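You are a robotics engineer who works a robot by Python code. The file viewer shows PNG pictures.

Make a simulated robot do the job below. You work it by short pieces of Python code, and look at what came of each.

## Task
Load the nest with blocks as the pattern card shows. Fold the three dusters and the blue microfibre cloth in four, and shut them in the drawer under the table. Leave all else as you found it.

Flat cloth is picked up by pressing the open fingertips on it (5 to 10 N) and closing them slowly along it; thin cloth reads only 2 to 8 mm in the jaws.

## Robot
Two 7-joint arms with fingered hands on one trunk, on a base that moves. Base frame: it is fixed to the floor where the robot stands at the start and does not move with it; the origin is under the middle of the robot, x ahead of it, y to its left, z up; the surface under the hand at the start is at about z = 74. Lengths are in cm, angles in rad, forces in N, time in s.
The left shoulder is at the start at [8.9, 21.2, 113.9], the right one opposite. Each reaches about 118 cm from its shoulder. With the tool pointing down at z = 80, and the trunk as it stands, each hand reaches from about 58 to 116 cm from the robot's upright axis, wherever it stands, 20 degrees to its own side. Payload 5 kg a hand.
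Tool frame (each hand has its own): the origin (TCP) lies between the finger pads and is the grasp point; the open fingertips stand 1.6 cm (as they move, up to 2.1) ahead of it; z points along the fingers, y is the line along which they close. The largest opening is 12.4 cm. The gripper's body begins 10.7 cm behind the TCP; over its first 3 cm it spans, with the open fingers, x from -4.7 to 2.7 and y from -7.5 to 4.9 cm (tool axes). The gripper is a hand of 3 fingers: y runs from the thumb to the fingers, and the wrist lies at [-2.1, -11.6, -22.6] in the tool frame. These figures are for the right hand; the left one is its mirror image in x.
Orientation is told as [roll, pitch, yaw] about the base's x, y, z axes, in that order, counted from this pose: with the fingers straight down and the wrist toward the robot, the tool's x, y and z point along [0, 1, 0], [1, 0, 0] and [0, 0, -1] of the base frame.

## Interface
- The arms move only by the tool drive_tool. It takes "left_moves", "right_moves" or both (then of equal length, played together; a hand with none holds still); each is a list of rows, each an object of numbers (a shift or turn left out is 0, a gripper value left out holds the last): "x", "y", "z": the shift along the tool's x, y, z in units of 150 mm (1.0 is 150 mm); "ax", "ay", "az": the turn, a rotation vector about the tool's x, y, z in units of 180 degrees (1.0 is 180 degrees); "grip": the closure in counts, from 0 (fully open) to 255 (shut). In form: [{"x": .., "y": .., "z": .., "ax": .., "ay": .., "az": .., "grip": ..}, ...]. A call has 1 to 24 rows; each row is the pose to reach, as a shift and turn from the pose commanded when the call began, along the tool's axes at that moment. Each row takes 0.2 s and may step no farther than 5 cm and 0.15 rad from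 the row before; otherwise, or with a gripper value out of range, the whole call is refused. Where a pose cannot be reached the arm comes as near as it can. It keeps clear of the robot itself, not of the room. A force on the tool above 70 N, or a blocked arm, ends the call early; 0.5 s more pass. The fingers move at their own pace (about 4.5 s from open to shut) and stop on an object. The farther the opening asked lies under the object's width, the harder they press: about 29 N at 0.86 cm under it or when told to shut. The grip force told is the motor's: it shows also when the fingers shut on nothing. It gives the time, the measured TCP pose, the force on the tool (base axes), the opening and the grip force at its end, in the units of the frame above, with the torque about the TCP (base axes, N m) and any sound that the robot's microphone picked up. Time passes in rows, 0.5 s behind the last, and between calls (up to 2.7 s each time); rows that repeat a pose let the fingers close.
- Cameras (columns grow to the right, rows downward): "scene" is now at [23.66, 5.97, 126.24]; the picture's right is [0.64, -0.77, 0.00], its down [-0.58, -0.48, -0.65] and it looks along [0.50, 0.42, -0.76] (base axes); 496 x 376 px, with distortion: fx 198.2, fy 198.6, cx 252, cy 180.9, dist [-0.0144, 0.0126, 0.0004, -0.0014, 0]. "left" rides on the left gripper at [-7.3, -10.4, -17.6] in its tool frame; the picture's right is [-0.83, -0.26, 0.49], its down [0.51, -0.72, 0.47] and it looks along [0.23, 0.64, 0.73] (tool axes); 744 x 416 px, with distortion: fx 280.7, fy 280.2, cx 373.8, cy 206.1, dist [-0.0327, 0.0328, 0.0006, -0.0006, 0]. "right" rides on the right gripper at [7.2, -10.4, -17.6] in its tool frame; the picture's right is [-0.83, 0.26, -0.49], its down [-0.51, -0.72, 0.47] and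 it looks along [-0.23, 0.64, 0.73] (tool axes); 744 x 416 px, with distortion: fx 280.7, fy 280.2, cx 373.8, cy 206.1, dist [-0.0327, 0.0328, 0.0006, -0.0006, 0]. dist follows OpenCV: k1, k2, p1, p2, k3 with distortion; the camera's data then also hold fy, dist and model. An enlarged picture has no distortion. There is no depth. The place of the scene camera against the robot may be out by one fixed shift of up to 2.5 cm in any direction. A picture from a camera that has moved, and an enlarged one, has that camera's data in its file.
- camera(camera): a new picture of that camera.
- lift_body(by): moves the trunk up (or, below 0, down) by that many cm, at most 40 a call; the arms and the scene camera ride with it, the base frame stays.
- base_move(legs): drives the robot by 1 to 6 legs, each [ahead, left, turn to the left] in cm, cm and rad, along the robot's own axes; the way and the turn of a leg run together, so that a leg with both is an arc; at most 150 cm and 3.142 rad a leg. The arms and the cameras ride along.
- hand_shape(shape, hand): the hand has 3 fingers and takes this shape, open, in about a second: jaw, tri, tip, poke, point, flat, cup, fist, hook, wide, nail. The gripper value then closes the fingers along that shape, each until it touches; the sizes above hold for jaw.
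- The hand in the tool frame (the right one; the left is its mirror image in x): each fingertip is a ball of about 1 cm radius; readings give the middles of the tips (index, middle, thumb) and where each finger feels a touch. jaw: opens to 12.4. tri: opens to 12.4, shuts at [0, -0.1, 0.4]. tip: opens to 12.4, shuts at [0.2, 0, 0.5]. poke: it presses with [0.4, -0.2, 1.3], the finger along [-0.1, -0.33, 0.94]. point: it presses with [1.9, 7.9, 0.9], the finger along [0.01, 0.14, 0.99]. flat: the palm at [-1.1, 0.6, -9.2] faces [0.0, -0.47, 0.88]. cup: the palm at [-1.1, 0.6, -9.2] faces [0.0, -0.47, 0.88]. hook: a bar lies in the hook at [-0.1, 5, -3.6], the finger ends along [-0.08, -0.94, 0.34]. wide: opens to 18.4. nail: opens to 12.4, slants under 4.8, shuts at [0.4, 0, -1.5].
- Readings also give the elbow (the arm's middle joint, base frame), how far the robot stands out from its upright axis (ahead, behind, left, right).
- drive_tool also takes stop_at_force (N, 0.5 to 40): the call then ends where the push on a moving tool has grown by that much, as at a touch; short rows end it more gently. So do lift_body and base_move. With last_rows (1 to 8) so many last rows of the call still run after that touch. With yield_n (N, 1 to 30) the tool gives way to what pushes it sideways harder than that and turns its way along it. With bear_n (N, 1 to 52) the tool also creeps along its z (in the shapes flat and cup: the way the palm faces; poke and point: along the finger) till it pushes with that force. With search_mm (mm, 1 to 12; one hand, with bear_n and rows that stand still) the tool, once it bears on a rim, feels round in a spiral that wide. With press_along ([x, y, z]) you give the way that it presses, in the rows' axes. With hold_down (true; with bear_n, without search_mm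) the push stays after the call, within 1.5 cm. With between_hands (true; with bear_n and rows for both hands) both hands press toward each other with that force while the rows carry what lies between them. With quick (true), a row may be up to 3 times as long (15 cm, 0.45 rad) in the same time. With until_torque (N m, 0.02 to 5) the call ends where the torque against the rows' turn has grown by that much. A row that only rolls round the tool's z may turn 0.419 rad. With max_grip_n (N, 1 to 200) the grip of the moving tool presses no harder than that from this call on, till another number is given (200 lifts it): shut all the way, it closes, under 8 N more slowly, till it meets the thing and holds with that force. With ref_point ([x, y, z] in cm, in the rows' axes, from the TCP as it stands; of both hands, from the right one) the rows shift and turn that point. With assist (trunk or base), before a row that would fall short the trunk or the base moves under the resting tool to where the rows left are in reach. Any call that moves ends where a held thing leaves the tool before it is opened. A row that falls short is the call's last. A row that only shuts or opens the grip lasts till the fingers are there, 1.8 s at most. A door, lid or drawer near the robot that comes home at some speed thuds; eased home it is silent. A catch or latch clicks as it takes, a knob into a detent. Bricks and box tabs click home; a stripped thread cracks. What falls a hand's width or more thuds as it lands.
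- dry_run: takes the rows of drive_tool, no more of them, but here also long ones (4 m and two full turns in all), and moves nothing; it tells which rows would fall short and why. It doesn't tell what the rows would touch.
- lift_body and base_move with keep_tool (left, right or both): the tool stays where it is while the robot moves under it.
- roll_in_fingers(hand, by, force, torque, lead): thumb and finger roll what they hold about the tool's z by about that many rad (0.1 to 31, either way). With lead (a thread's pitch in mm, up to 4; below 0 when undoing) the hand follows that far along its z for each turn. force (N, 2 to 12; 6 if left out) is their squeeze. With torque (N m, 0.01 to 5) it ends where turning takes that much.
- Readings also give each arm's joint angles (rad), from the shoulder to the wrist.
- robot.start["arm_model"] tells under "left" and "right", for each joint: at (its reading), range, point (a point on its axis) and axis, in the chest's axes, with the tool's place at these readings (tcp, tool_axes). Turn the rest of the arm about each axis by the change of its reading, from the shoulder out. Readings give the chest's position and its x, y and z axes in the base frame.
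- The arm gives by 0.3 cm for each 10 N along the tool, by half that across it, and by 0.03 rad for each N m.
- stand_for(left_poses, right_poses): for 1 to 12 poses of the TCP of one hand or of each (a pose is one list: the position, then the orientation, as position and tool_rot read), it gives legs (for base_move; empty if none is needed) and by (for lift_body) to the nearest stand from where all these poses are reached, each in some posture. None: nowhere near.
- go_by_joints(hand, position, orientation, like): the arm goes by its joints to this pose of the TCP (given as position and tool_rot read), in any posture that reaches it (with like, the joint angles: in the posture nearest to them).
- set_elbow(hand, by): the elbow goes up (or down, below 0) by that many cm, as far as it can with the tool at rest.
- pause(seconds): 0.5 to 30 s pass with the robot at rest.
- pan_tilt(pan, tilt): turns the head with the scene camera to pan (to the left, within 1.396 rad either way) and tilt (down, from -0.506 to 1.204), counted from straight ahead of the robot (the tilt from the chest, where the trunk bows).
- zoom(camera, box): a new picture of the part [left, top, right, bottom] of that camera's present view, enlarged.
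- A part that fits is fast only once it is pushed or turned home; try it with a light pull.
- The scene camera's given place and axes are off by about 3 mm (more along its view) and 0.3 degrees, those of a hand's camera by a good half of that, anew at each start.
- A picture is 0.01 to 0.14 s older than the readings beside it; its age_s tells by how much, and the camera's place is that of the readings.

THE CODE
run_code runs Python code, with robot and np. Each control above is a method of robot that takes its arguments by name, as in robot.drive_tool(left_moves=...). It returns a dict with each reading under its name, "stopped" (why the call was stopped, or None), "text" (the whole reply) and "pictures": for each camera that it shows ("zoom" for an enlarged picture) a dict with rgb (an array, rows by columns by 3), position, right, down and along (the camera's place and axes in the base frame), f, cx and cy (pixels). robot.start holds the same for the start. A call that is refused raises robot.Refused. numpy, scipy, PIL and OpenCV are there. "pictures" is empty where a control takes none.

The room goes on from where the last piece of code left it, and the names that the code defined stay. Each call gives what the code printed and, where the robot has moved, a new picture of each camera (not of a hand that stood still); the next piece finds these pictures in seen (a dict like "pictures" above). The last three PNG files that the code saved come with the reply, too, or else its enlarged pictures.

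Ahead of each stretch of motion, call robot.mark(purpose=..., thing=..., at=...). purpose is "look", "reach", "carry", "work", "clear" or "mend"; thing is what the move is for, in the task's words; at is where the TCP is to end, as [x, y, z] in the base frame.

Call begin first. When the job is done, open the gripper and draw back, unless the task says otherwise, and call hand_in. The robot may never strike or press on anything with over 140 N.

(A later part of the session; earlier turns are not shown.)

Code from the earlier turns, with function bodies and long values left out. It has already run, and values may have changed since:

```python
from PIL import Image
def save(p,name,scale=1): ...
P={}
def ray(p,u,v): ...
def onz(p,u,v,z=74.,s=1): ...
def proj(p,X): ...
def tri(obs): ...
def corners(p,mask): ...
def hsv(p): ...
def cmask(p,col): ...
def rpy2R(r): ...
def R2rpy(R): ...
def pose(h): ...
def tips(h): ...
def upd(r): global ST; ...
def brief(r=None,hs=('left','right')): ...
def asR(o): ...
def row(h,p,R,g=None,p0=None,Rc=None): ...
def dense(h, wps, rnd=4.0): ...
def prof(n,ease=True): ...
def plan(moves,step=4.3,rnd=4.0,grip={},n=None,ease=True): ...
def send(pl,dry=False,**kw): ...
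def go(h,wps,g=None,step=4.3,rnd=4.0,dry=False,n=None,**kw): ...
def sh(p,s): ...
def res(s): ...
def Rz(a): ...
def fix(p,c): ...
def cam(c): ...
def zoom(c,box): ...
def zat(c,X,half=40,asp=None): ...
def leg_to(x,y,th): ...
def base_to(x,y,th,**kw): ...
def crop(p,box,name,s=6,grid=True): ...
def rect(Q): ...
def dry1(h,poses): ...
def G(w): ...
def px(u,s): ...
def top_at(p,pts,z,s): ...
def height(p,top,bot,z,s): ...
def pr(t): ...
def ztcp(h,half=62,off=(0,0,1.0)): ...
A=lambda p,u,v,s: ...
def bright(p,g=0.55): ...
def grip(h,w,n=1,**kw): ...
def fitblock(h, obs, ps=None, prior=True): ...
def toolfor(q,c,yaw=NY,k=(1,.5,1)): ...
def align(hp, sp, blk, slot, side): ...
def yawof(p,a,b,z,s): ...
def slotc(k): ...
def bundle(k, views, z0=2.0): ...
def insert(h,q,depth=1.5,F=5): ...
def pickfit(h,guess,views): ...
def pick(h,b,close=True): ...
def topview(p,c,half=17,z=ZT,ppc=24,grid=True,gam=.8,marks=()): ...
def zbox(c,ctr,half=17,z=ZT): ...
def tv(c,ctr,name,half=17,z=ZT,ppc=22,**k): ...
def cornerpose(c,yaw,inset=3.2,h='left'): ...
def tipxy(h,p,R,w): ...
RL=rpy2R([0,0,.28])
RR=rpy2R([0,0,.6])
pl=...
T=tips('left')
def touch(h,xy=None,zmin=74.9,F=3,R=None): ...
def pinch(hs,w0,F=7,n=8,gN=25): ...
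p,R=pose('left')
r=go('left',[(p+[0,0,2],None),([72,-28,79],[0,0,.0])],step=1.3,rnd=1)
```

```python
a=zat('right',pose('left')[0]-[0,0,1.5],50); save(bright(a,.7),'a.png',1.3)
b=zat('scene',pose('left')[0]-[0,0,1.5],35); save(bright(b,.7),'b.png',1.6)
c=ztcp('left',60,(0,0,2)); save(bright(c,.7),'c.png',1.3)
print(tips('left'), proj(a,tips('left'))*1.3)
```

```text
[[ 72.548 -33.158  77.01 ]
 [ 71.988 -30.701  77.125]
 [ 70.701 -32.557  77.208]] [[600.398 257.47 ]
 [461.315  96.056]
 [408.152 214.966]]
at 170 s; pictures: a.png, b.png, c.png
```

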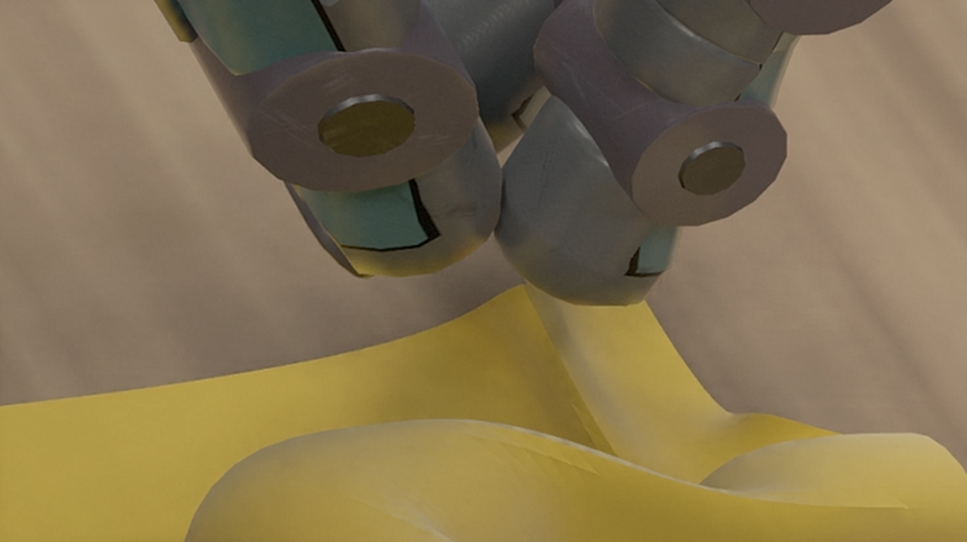

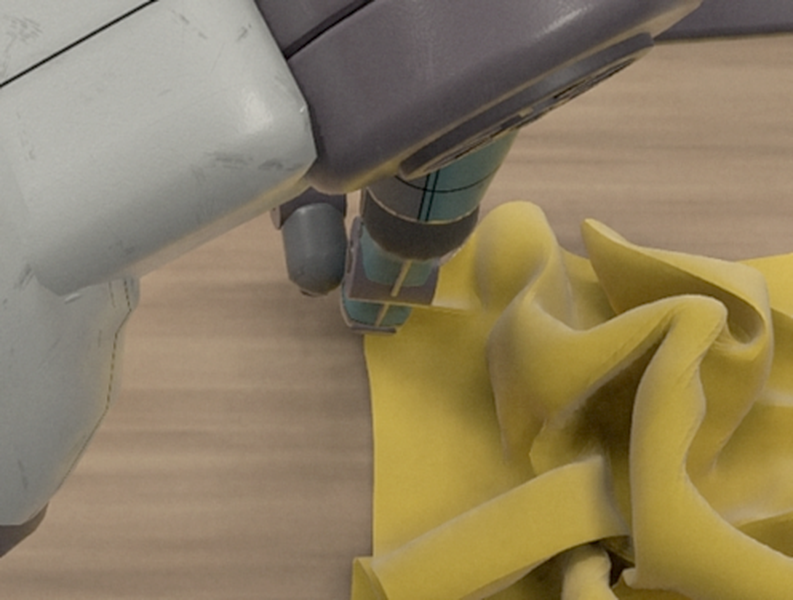

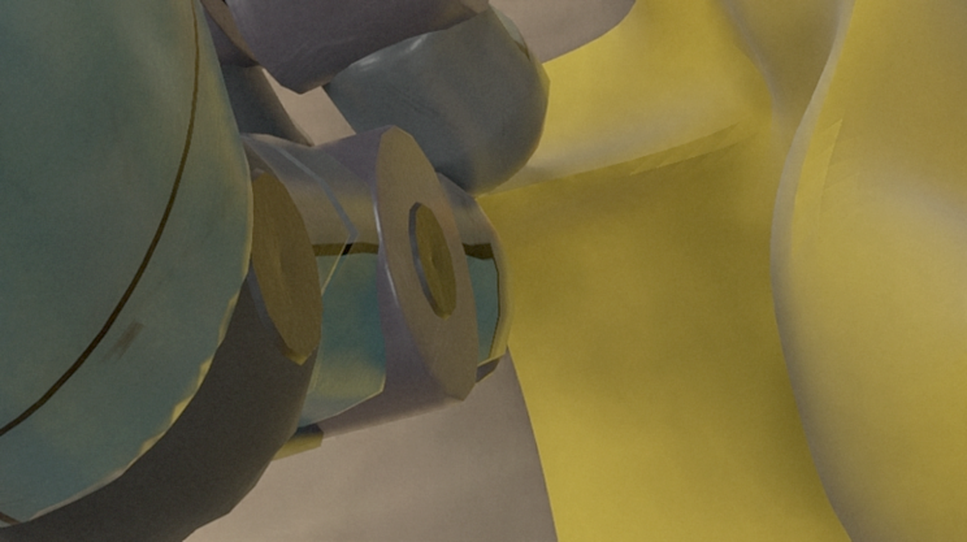

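```python
r=go('left',[([72,-28,79],[0,0,.0])],step=1.5); brief(hs=['left']); print(r['left_fingertips'])
save(bright(zat('right',pose('left')[0]-[0,0,2],110),.8),'b.png',1.3)
```

```text
left p [72.01, -28.02, 78.98] rot [0.002, -0.004, -0.003] F [0.0, 0.0, 0.2] w 0.0 gf 2.5 elb [40.7, 10.59, 85.81]
  > left joints allow a turn about the tool's z of: [4.189, -0.524]
t 171.5 base [3.49, -36.37, 0.058] chest [10.29, -35.83, 114.68]
[[-0.82, 0.67, 0.53], [1.57, 0.43, 0.56], [0.07, -0.68, 0.27]]
at 171 s; pictures: scene, left, b.png
```

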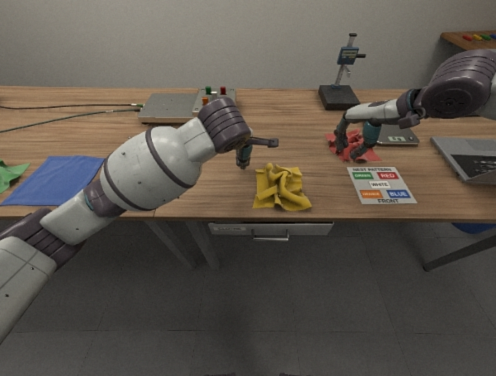

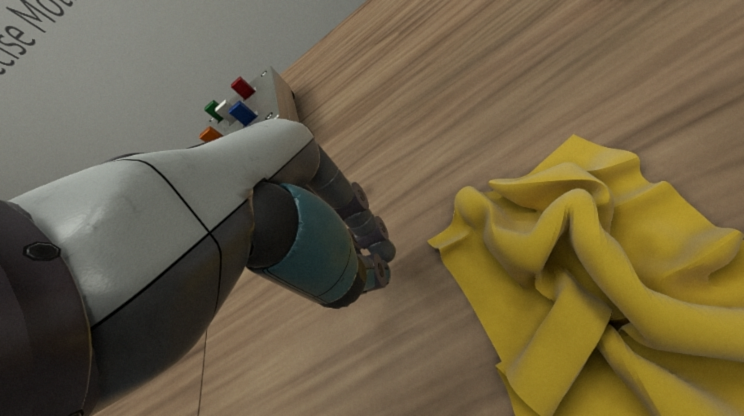

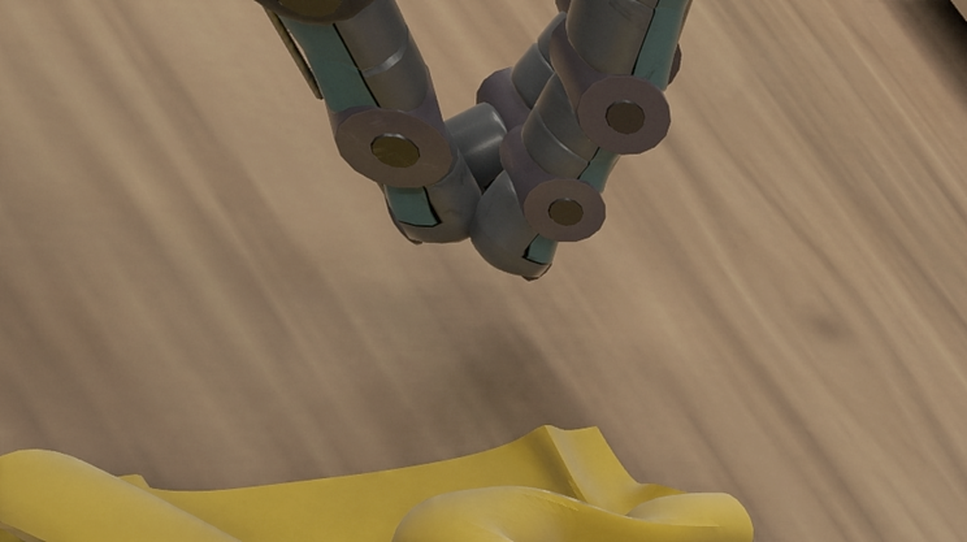

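```python
P['y2']=tv('scene',(68,-38),'a.png',13,ppc=28)
P['y2l']=zoom('left',[400,120,680,330]); save(bright(P['y2l'],.8),'b.png',1.4)
P['y2r']=tv('right',(68,-38),'c.png',13,ppc=28)
```

```text
at 171 s; pictures: a.png, b.png, c.png
```

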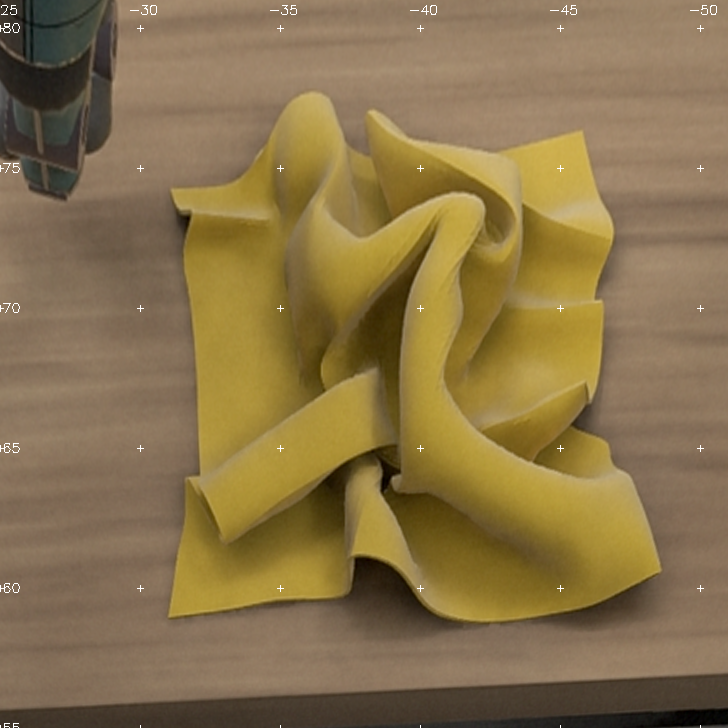

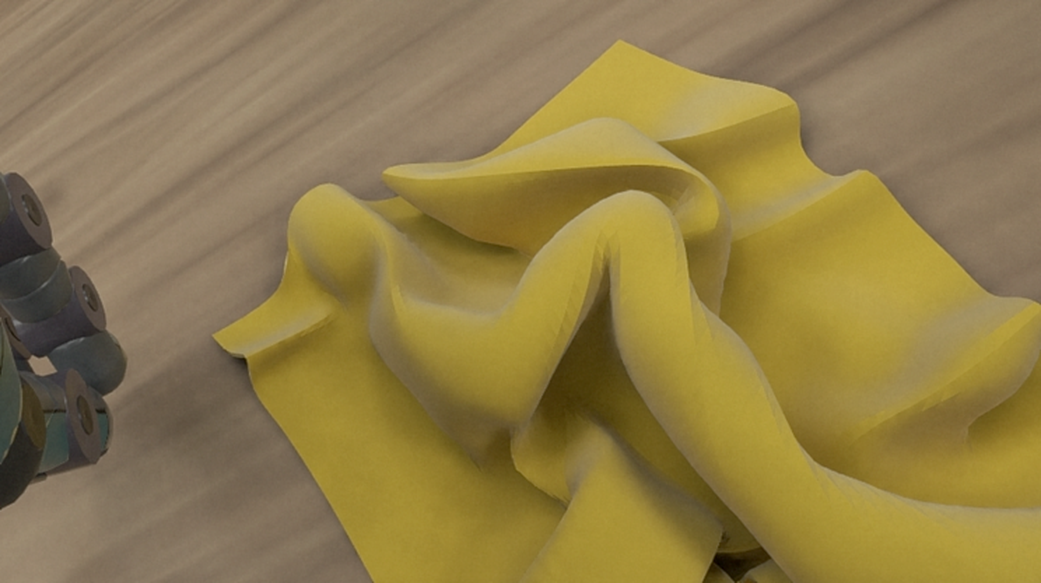

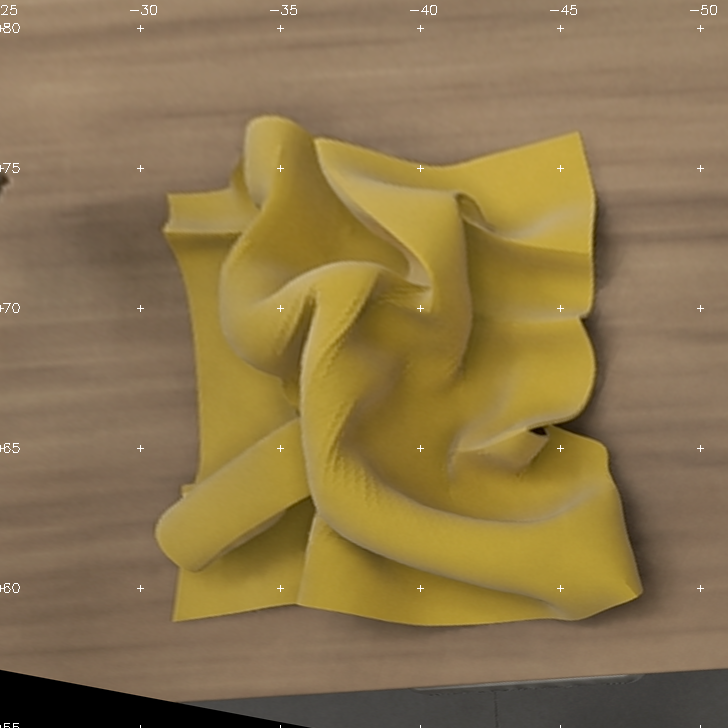

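```python
print(top_at(P['y2l'],[(213,336),(278,290),(255,390),(358,555)],74.35,1.4))
robot.mark(purpose='mend',thing='yellow duster, far-left corner again',at=[70.1,-33.2,75.7])
RL=rpy2R([0,0,.2])
r=go('left',[([70.1,-33.15,78.3],RL)],g=G(4.6),n=7); brief(hs=['left'])
r=touch('left',[70.1,-33.15]); brief(hs=['left']); print(tips('left'))
a=zat('right',pose('left')[0]-[0,0,.5],70)
r=pinch('left',4.6,n=12,gN=200); brief(hs=['left']); print(r['left_fingertips'])
save(bright(a,.8),'a.png',1.2)
save(bright(ztcp('left',90),.8),'b.png',1.2)
save(bright(zat('right',pose('left')[0],70),.8),'c.png',1.2)
```

```text
[array([ 74.184, -31.695,  74.35 ]), array([ 74.509, -34.236,  74.35 ]), array([ 71.85, -32.14,  74.35]), array([ 66.5  , -32.632,  74.35 ])]
left p [70.1, -33.18, 78.34] rot [-0.002, 0.004, 0.204] F [-0.2, -0.1, 0.5] w 4.45 gf 0.1 elb [42.99, 4.4, 83.59]
  > left joints allow a turn about the tool's z of: [4.363, -0.175]
t 173.2 base [3.49, -36.37, 0.058] chest [10.27, -35.82, 114.69]
STOPPED: stopped in row 6 (left hand): the force on the tool changed by as much as was asked; the commanded pose now lies on the row's line, as far along as the tool got
left p [70.06, -33.13, 75.79] rot [-0.002, 0.004, 0.202] F [0.0, -0.3, 1.4] w 4.45 gf 0.1 elb [42.01, 4.79, 82.89]
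  > left joints allow a turn about the tool's z of: [4.363, -0.349]
  > stopped in row 6 (left hand): the force on the tool changed by as much as was asked; the commanded pose now lies on the row's line, as far along as the tool got
t 175.3 base [3.49, -36.37, 0.058] chest [10.26, -35.82, 114.77]
[[ 73.384 -33.42   75.339]
 [ 72.998 -30.937  75.234]
 [ 66.695 -33.851  75.444]]
left p [70.1, -33.18, 75.72] rot [-0.004, -0.002, 0.203] F [0.5, -1.0, 7.9] w 0.47 gf 28.5 elb [41.9, 4.8, 82.79]
  > left_mean force: [0.15, -0.08, 6.66]
  > right_mean force: [0.46, -0.32, -0.11]
  > left joints allow a turn about the tool's z of: [4.363, -0.349]
t 181.4 base [3.49, -36.37, 0.058] chest [10.23, -35.83, 114.78]
[[-0.97, 1.04, 0.34], [1.64, 0.66, 0.25], [0.15, -0.27, -0.05]]
at 181 s; pictures: scene, left, a.png, b.png, c.png
```

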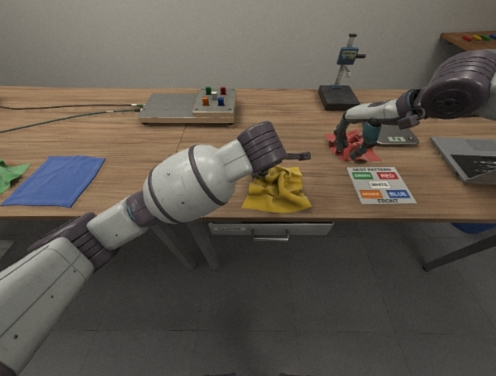

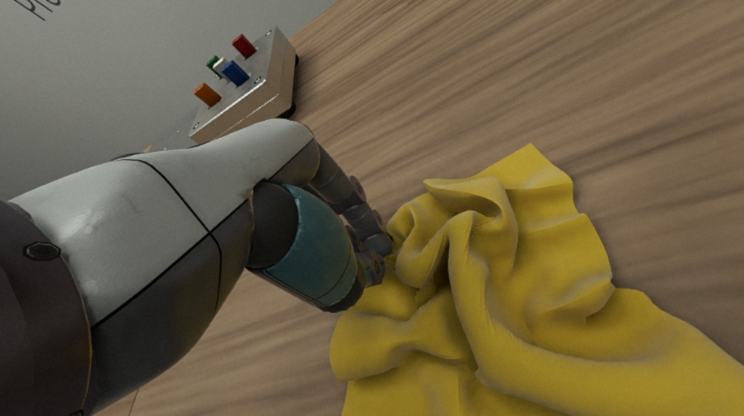

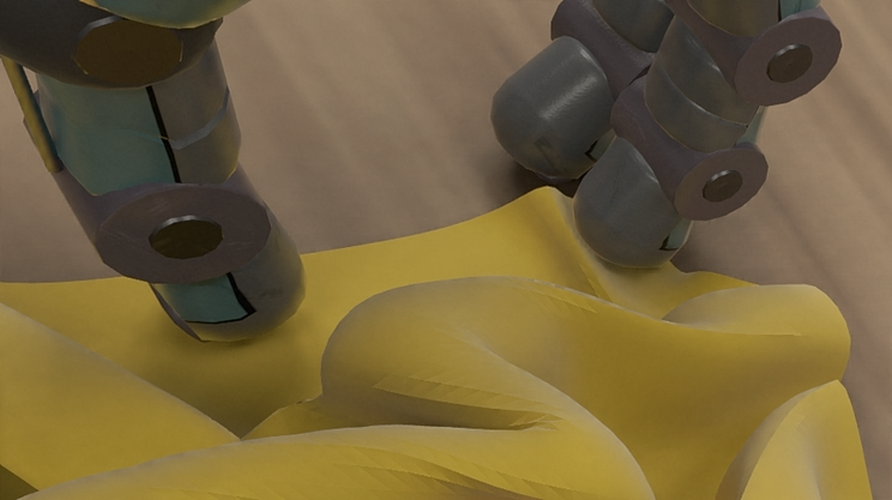

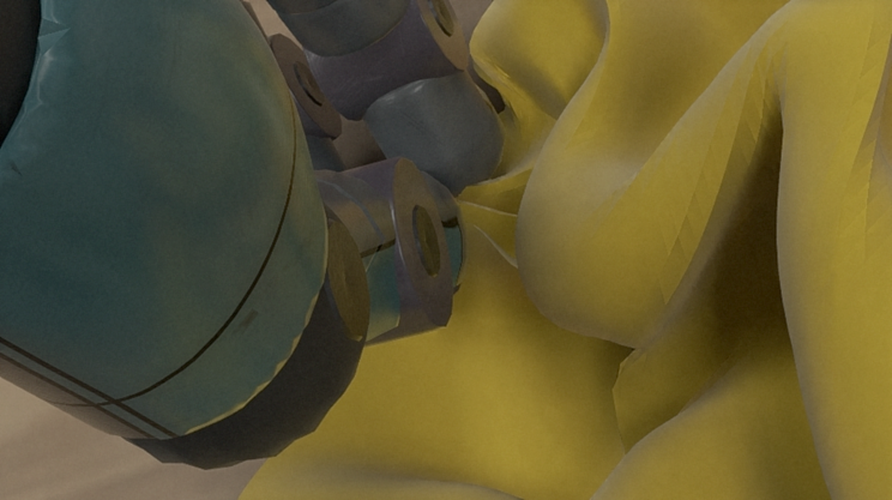

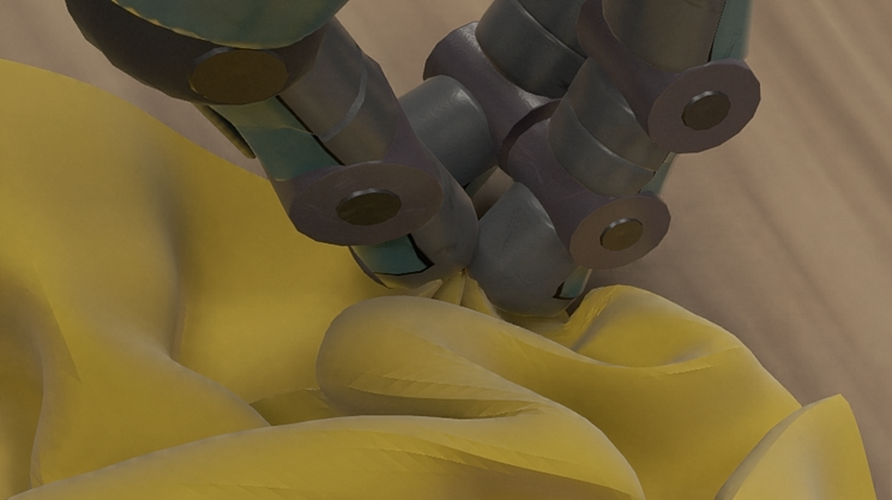

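```python
robot.mark(purpose='work',thing='yellow duster, spread the far edge',at=[72,-28,79])
p,R=pose('left')
r=go('left',[(p+[0,0,2],None),([72,-28,79],[0,0,.0])],step=1.2,rnd=1); brief(hs=['left']); print(r['left_fingertips'])
save(bright(ztcp('left',100),.8),'a.png',1.2)
save(bright(zat('right',pose('left')[0]-[0,0,1.5],80),.8),'b.png',1.2)
```

```text
STOPPED: stopped in row 4 (left hand): the held thing left the tool; the commanded pose is now the measured one
left p [70.57, -31.73, 77.73] rot [0.002, 0.002, 0.147] F [0.1, -0.3, 0.6] w 0.0 gf 3.9 elb [42.0, 6.2, 83.89]
  > left joints allow a turn about the tool's z of: [4.363, -0.349]
  > stopped in row 4 (left hand): the held thing left the tool; the commanded pose is now the measured one
t 182.6 base [3.49, -36.37, 0.058] chest [10.28, -35.78, 114.77]
[[-0.87, 0.79, 0.53], [1.56, 0.99, 0.53], [0.24, -0.74, 0.29]]
at 183 s; pictures: scene, left, a.png, b.png
```

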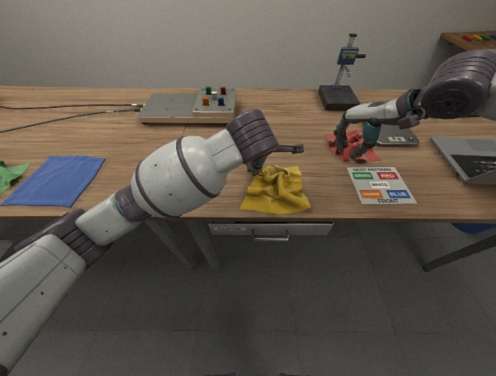

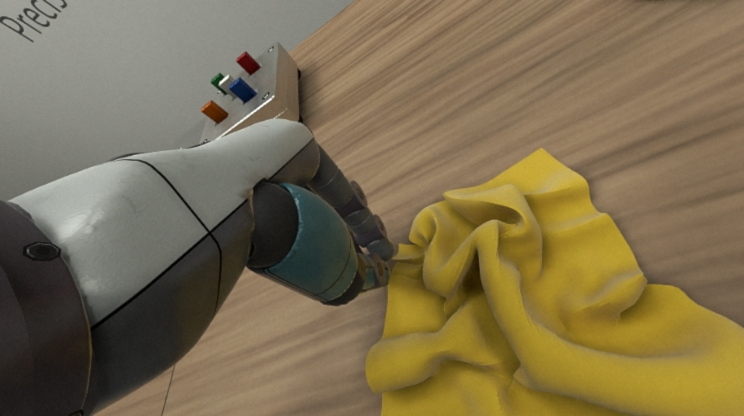

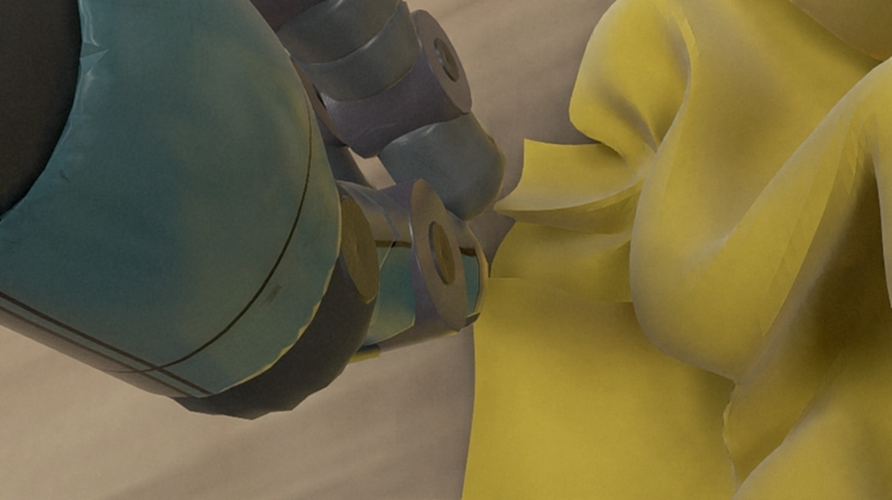

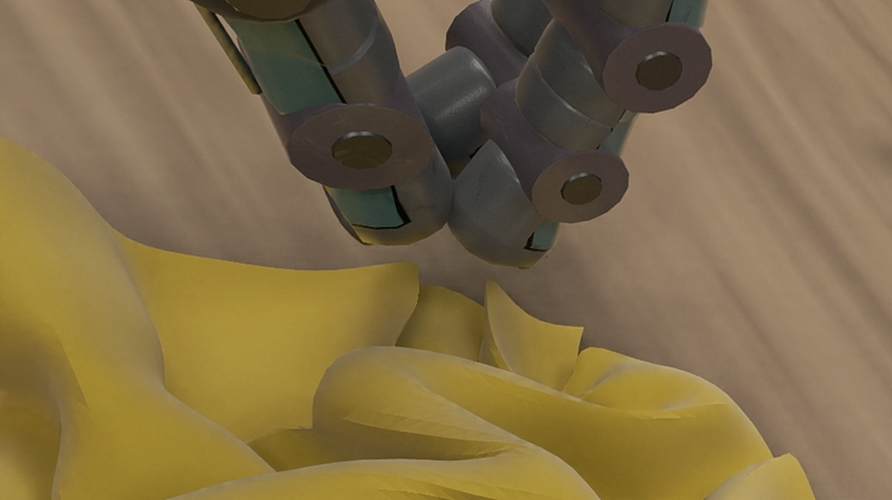

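```python
P['y3']=tv('scene',(67,-38),'a.png',13,ppc=28)
P['y3r']=zbox('right',(67,-38),11); save(bright(P['y3r'],.8),'b.png',1.5)
```

```text
at 183 s; pictures: a.png, b.png
```

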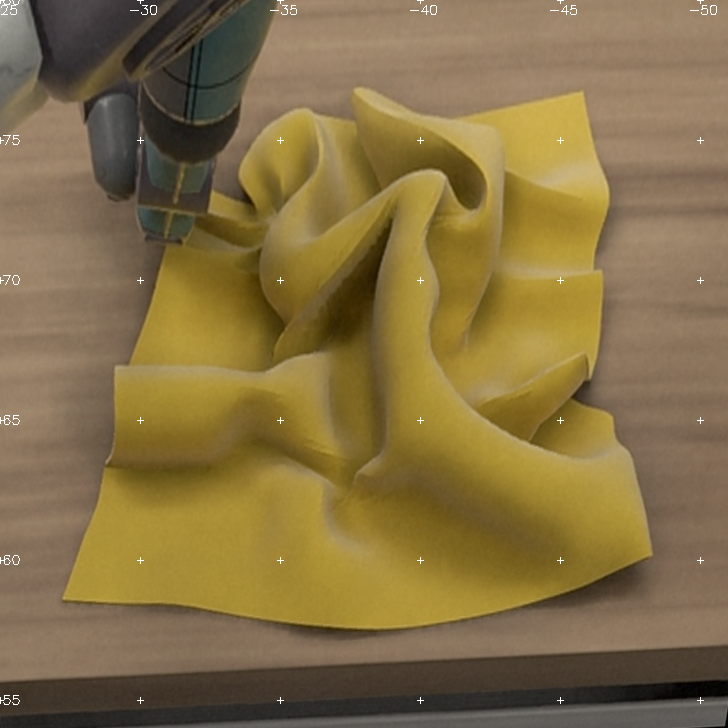

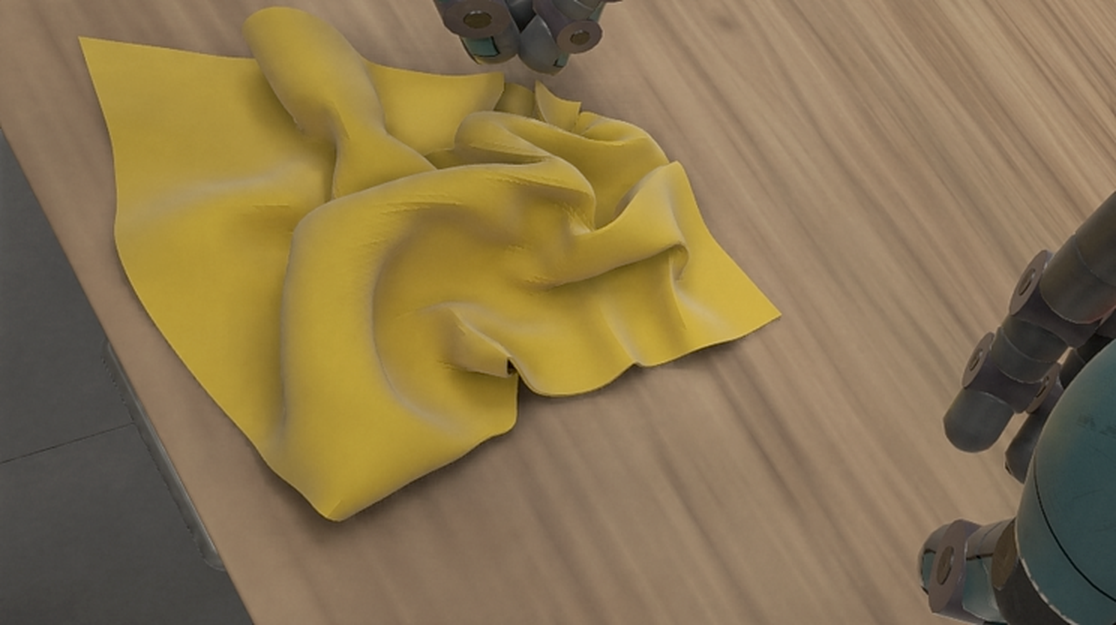

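```python
robot.mark(purpose='mend',thing='yellow duster, near-left corner',at=[60.6,-31.8,75.7])
RL=rpy2R([0,0,-1.08])
r=go('left',[([67,-30,82],[0,0,-.4]),([60.6,-31.8,81],RL),([60.6,-31.8,78.3],RL)],g=G(5),step=3.2,rnd=1.5); brief(hs=['left'])
p=zat('left',[60,-31,75],110); T=tips('left'); T[:,2]=74.3
Image.fromarray(topview(p,(61,-31),8,74.3,36,marks=T)).save('a.png')
```

```text
left p [60.59, -31.83, 78.24] rot [0.0, 0.002, -1.084] F [0.1, -0.3, 0.5] w 4.84 gf 0.1 elb [36.89, 16.99, 88.9]
  > left joints allow a turn about the tool's z of: [3.491, -1.396]
t 186.3 base [3.49, -36.37, 0.058] chest [10.28, -35.83, 114.8]
at 186 s; pictures: scene, left, a.png
```

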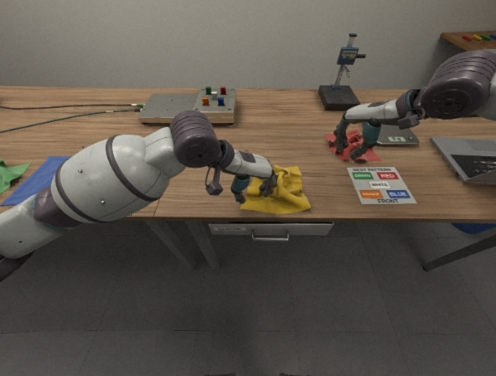

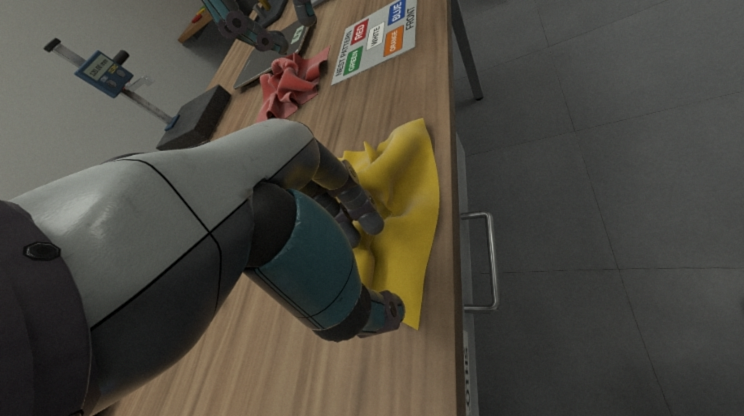

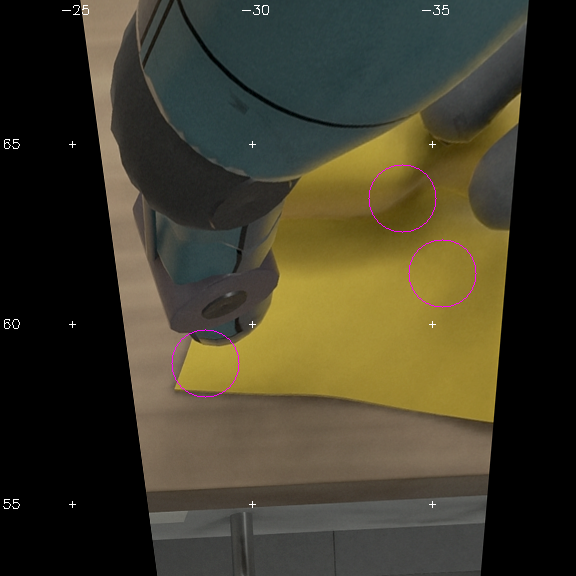

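```python
r=touch('left',[60.65,-32.0]); brief(hs=['left'])
rows=[dict()]*3+[dict(grip=G(w)) for w in np.linspace(5,1.8,7)[1:]]
r=upd(robot.drive_tool(left_moves=rows,bear_n=6)); brief(hs=['left']); print(r['left_fingertips'])
save(bright(ztcp('left',90),.8),'a.png',1.2)
save(bright(zat('scene',pose('left')[0],30),.7),'b.png',1.6)
save(bright(zat('right',pose('left')[0],65),.8),'c.png',1.2)
```

```text
STOPPED: stopped in row 6 (left hand): the force on the tool changed by as much as was asked; the commanded pose now lies on the row's line, as far along as the tool got
left p [60.68, -32.03, 75.78] rot [0.0, 0.0, -1.084] F [0.1, -0.3, 1.3] w 4.88 gf 0.1 elb [36.19, 16.8, 87.9]
  > left joints allow a turn about the tool's z of: [3.491, -1.396]
  > stopped in row 6 (left hand): the force on the tool changed by as much as was asked; the commanded pose now lies on the row's line, as far along as the tool got
t 188.5 base [3.49, -36.37, 0.058] chest [10.27, -35.82, 114.8]
left p [60.62, -32.01, 75.61] rot [0.0, -0.003, -1.082] F [-0.3, -0.8, 8.2] w 1.25 gf 2.5 elb [36.02, 16.89, 87.81]
  > left_mean force: [0.03, -0.48, 5.3]
  > left_touch: [[-1.33, 1.24, 1.53], -, [-0.57, -1.4, 1.52]]
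  > right_mean force: [0.26, -0.22, 0.12]
  > left joints allow a turn about the tool's z of: [3.491, -1.396]
t 192.7 base [3.49, -36.37, 0.058] chest [10.21, -35.83, 114.81]
[[-0.81, 1.3, 0.39], [1.64, 1.51, 0.47], [-0.04, -1.06, 0.25]]
at 193 s; pictures: scene, left, a.png, b.png, c.png
```

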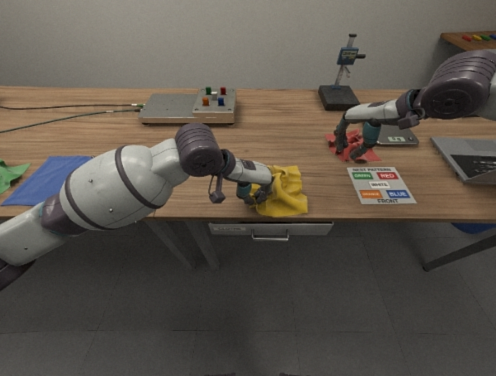

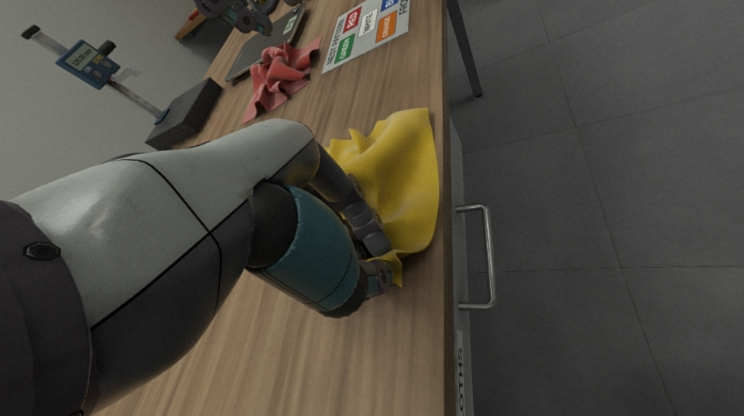

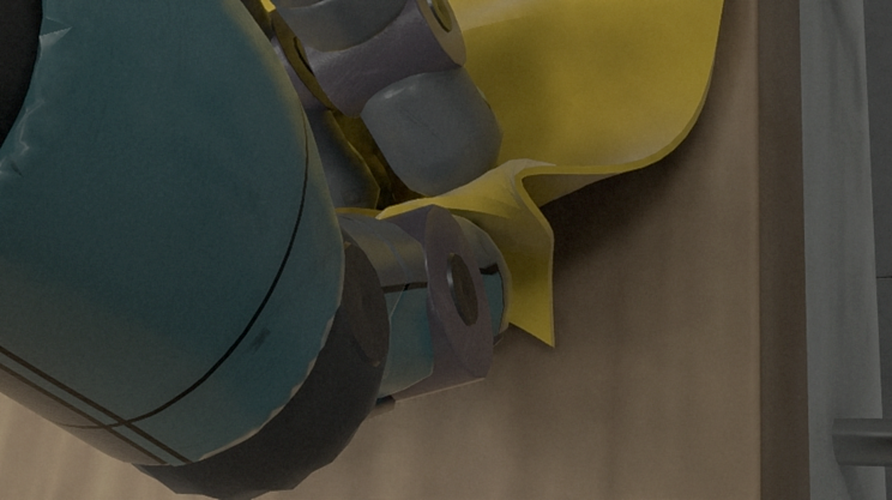

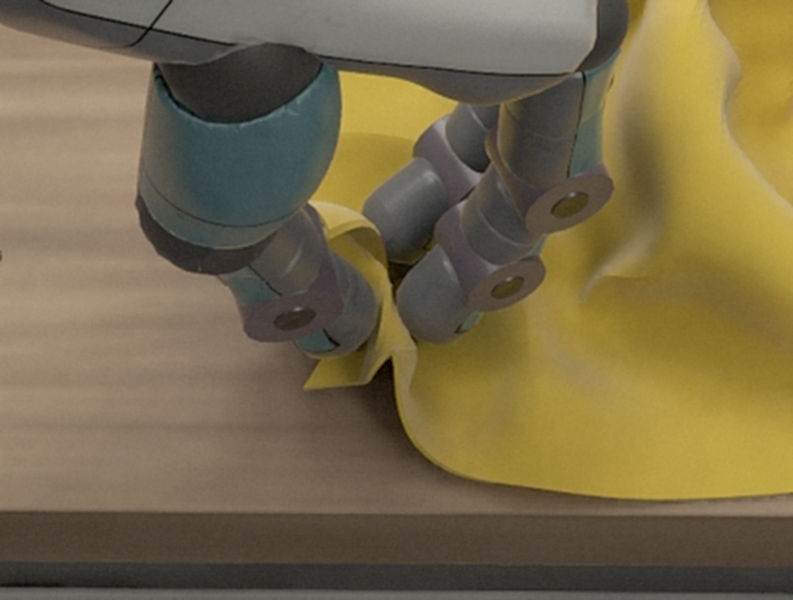

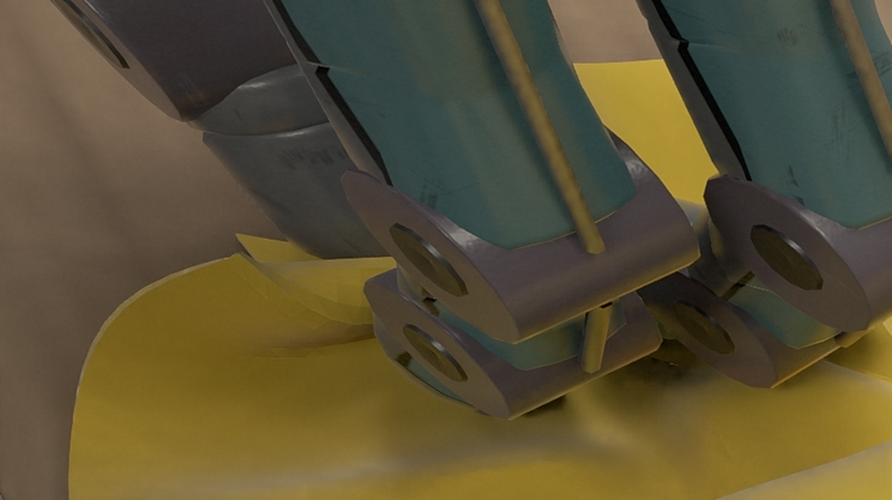

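```python
r=upd(robot.drive_tool(left_moves=[dict(grip=255.)]*2,max_grip_n=15)); brief(hs=['left']); print(r['left_fingertips'])
robot.mark(purpose='work',thing='yellow duster, draw out the near edge',at=[64,-25,79])
p,R=pose('left')
r=go('left',[(p+[0,0,2.2],None),([64,-25,79],[0,0,-.9])],step=1.3,rnd=1); brief(hs=['left']); print(r['left_fingertips'])
save(bright(ztcp('left',110),.8),'a.png',1.1)
P['y4']=tv('scene',(67,-35),'b.png',15,ppc=24)
```

```text
left p [60.61, -31.99, 75.6] rot [0.0, -0.003, -1.082] F [-0.1, -0.5, 7.9] w 0.78 gf 14.8 elb [36.02, 16.89, 87.81]
  > left_mean force: [0.18, -0.7, 8.19]
  > left_touch: [[-1.22, 1.04, 1.52], -, -]
  > right_mean force: [0.39, -0.2, 0.13]
  > left joints allow a turn about the tool's z of: [3.491, -1.396]
t 193.8 base [3.49, -36.37, 0.058] chest [10.21, -35.83, 114.8]
[[-0.89, 1.02, 0.43], [1.63, 0.96, 0.35], [-0.2, -0.84, 0.18]]
left p [64.03, -24.97, 78.68] rot [0.0, 0.005, -0.901] F [0.2, -0.4, 0.5] w 0.78 gf 14.9 elb [33.9, 20.5, 90.6]
  > left joints allow a turn about the tool's z of: [3.491, -1.396]
t 196.0 base [3.49, -36.37, 0.058] chest [10.27, -35.81, 114.8]
[[-0.89, 1.02, 0.43], [1.58, 0.86, 0.28], [0.04, -0.7, 0.13]]
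at 196 s; pictures: scene, left, a.png, b.png
```

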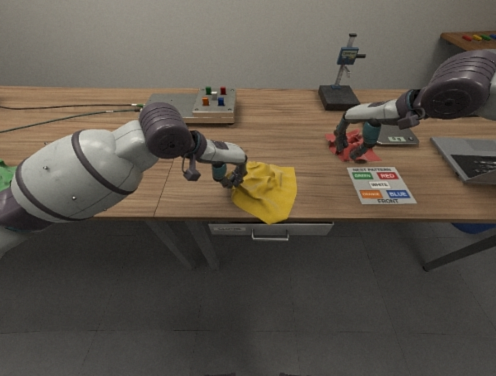

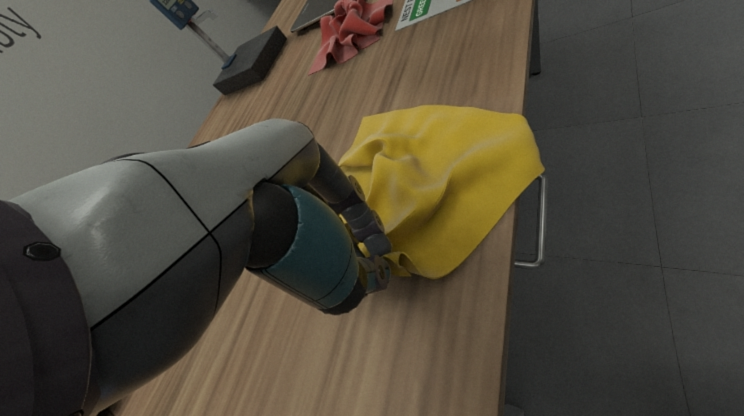

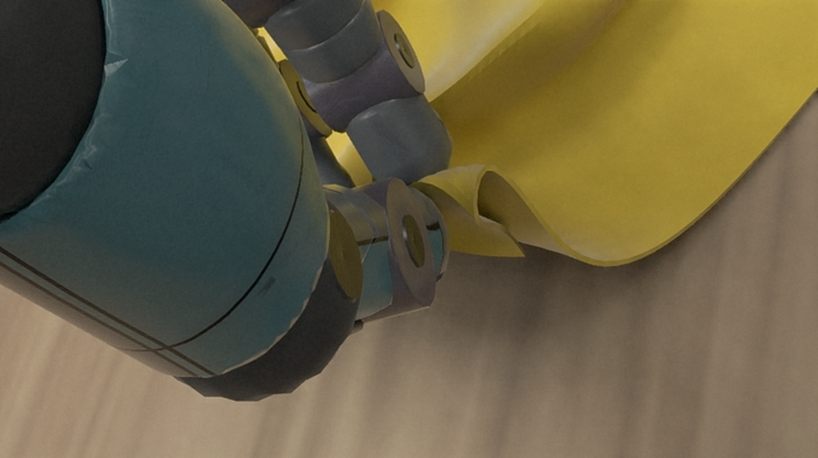

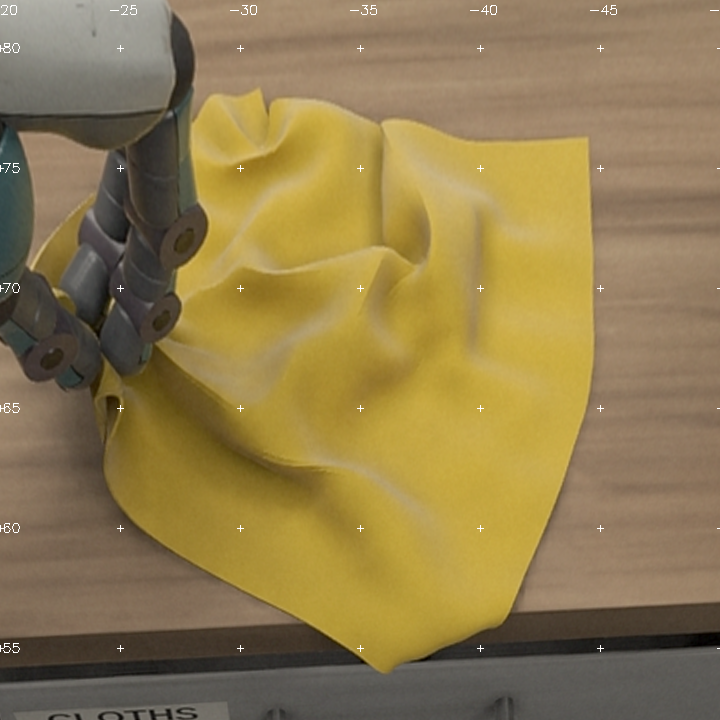

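```python
a=zat('left',[56,-38,74],70); b=zat('right',[56,-38,74],70); c=zat('scene',[56,-38,73],25)
save(bright(a,.7),'a.png'); save(bright(b,.7),'b.png'); save(bright(c,.7),'c.png',1.5)
```

```text
at 196 s; pictures: a.png, b.png, c.png
```

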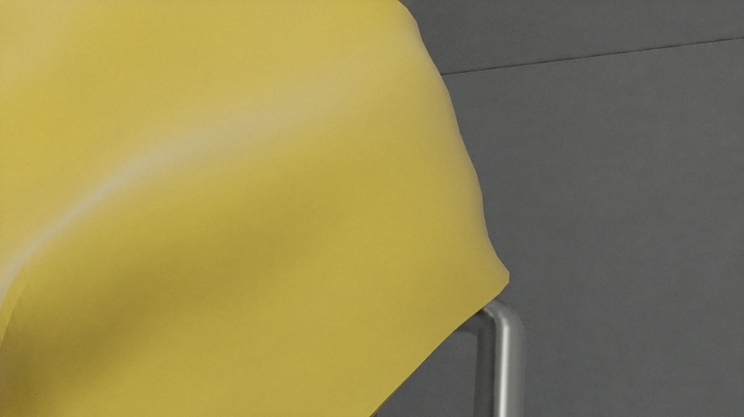

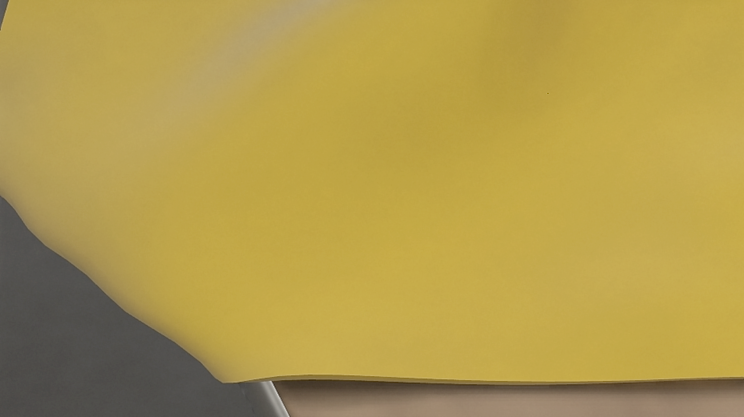

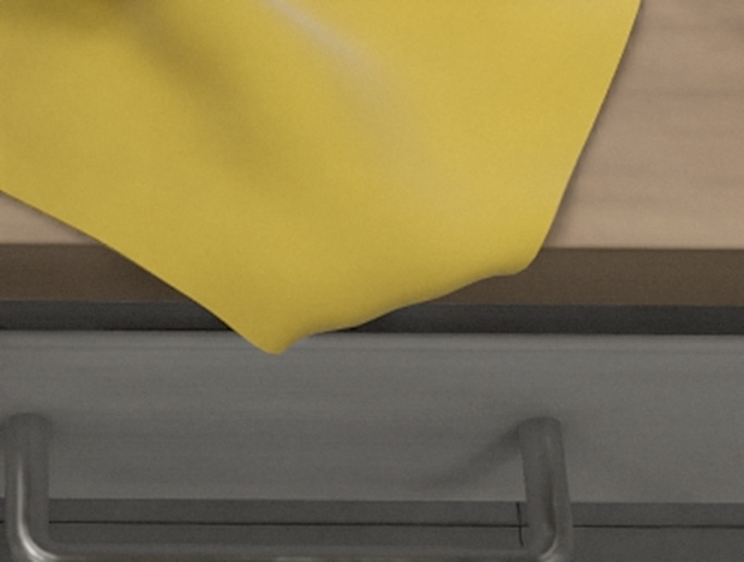

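```python
robot.mark(purpose='work',thing='yellow duster, lift and lay out',at=[84,-38,108])
r=go('left',[([70,-29,90],[0,0,-.85]),([84,-38,108],[0,0,-.78])],step=3.0,rnd=4); brief(hs=['left'])
a=zat('scene',[84,-38,92],75); save(bright(a,.8),'a.png',1.6); P['h_s']=a
```

```text
left p [84.05, -37.94, 108.08] rot [0.003, -0.003, -0.778] F [-0.2, -0.2, 0.3] w 0.78 gf 15.2 elb [55.31, 1.5, 106.3]
  > left joints allow a turn about the tool's z of: [1.92, -3.142]
t 199.4 base [3.49, -36.37, 0.058] chest [10.27, -35.81, 114.8]
at 200 s; pictures: scene, left, a.png
```

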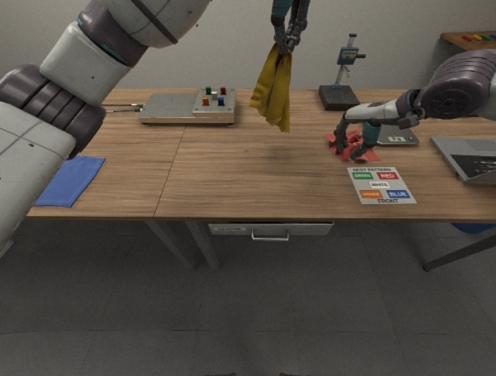

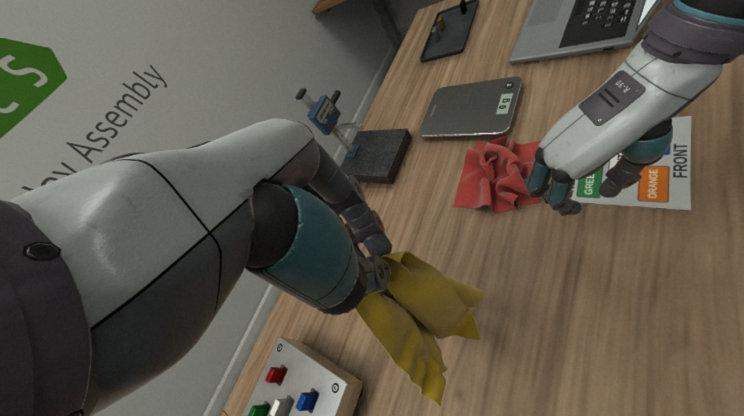

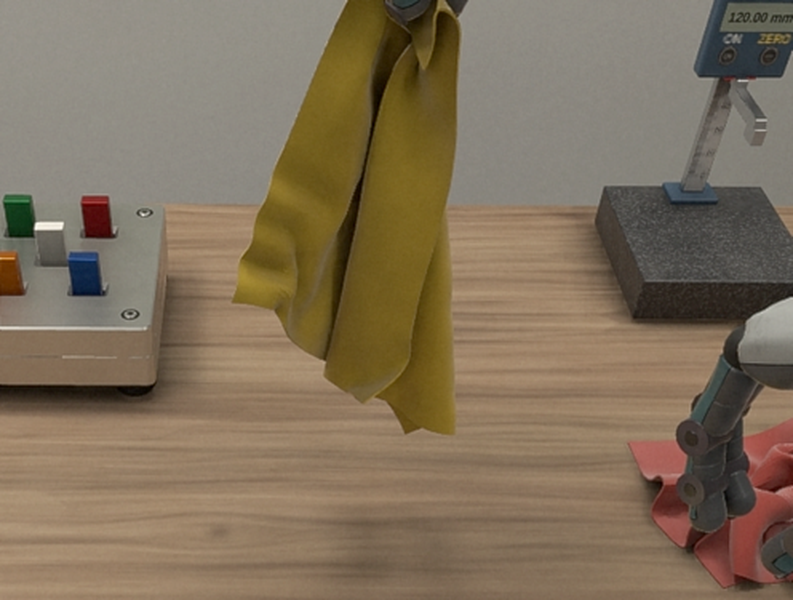

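```python
P['h_l']=zoom('left',[340,225,540,415]); save(bright(P['h_l'],.65),'a.png',1.6)
P['h_s2']=zoom('scene',[238,84,308,137]); save(bright(P['h_s2'],.65),'b.png',1.8)
P['h_r']=cam('right'); save(bright(P['h_r'],.7),'c.png',1.3)
```

```text
at 203 s; pictures: a.png, b.png, c.png
```

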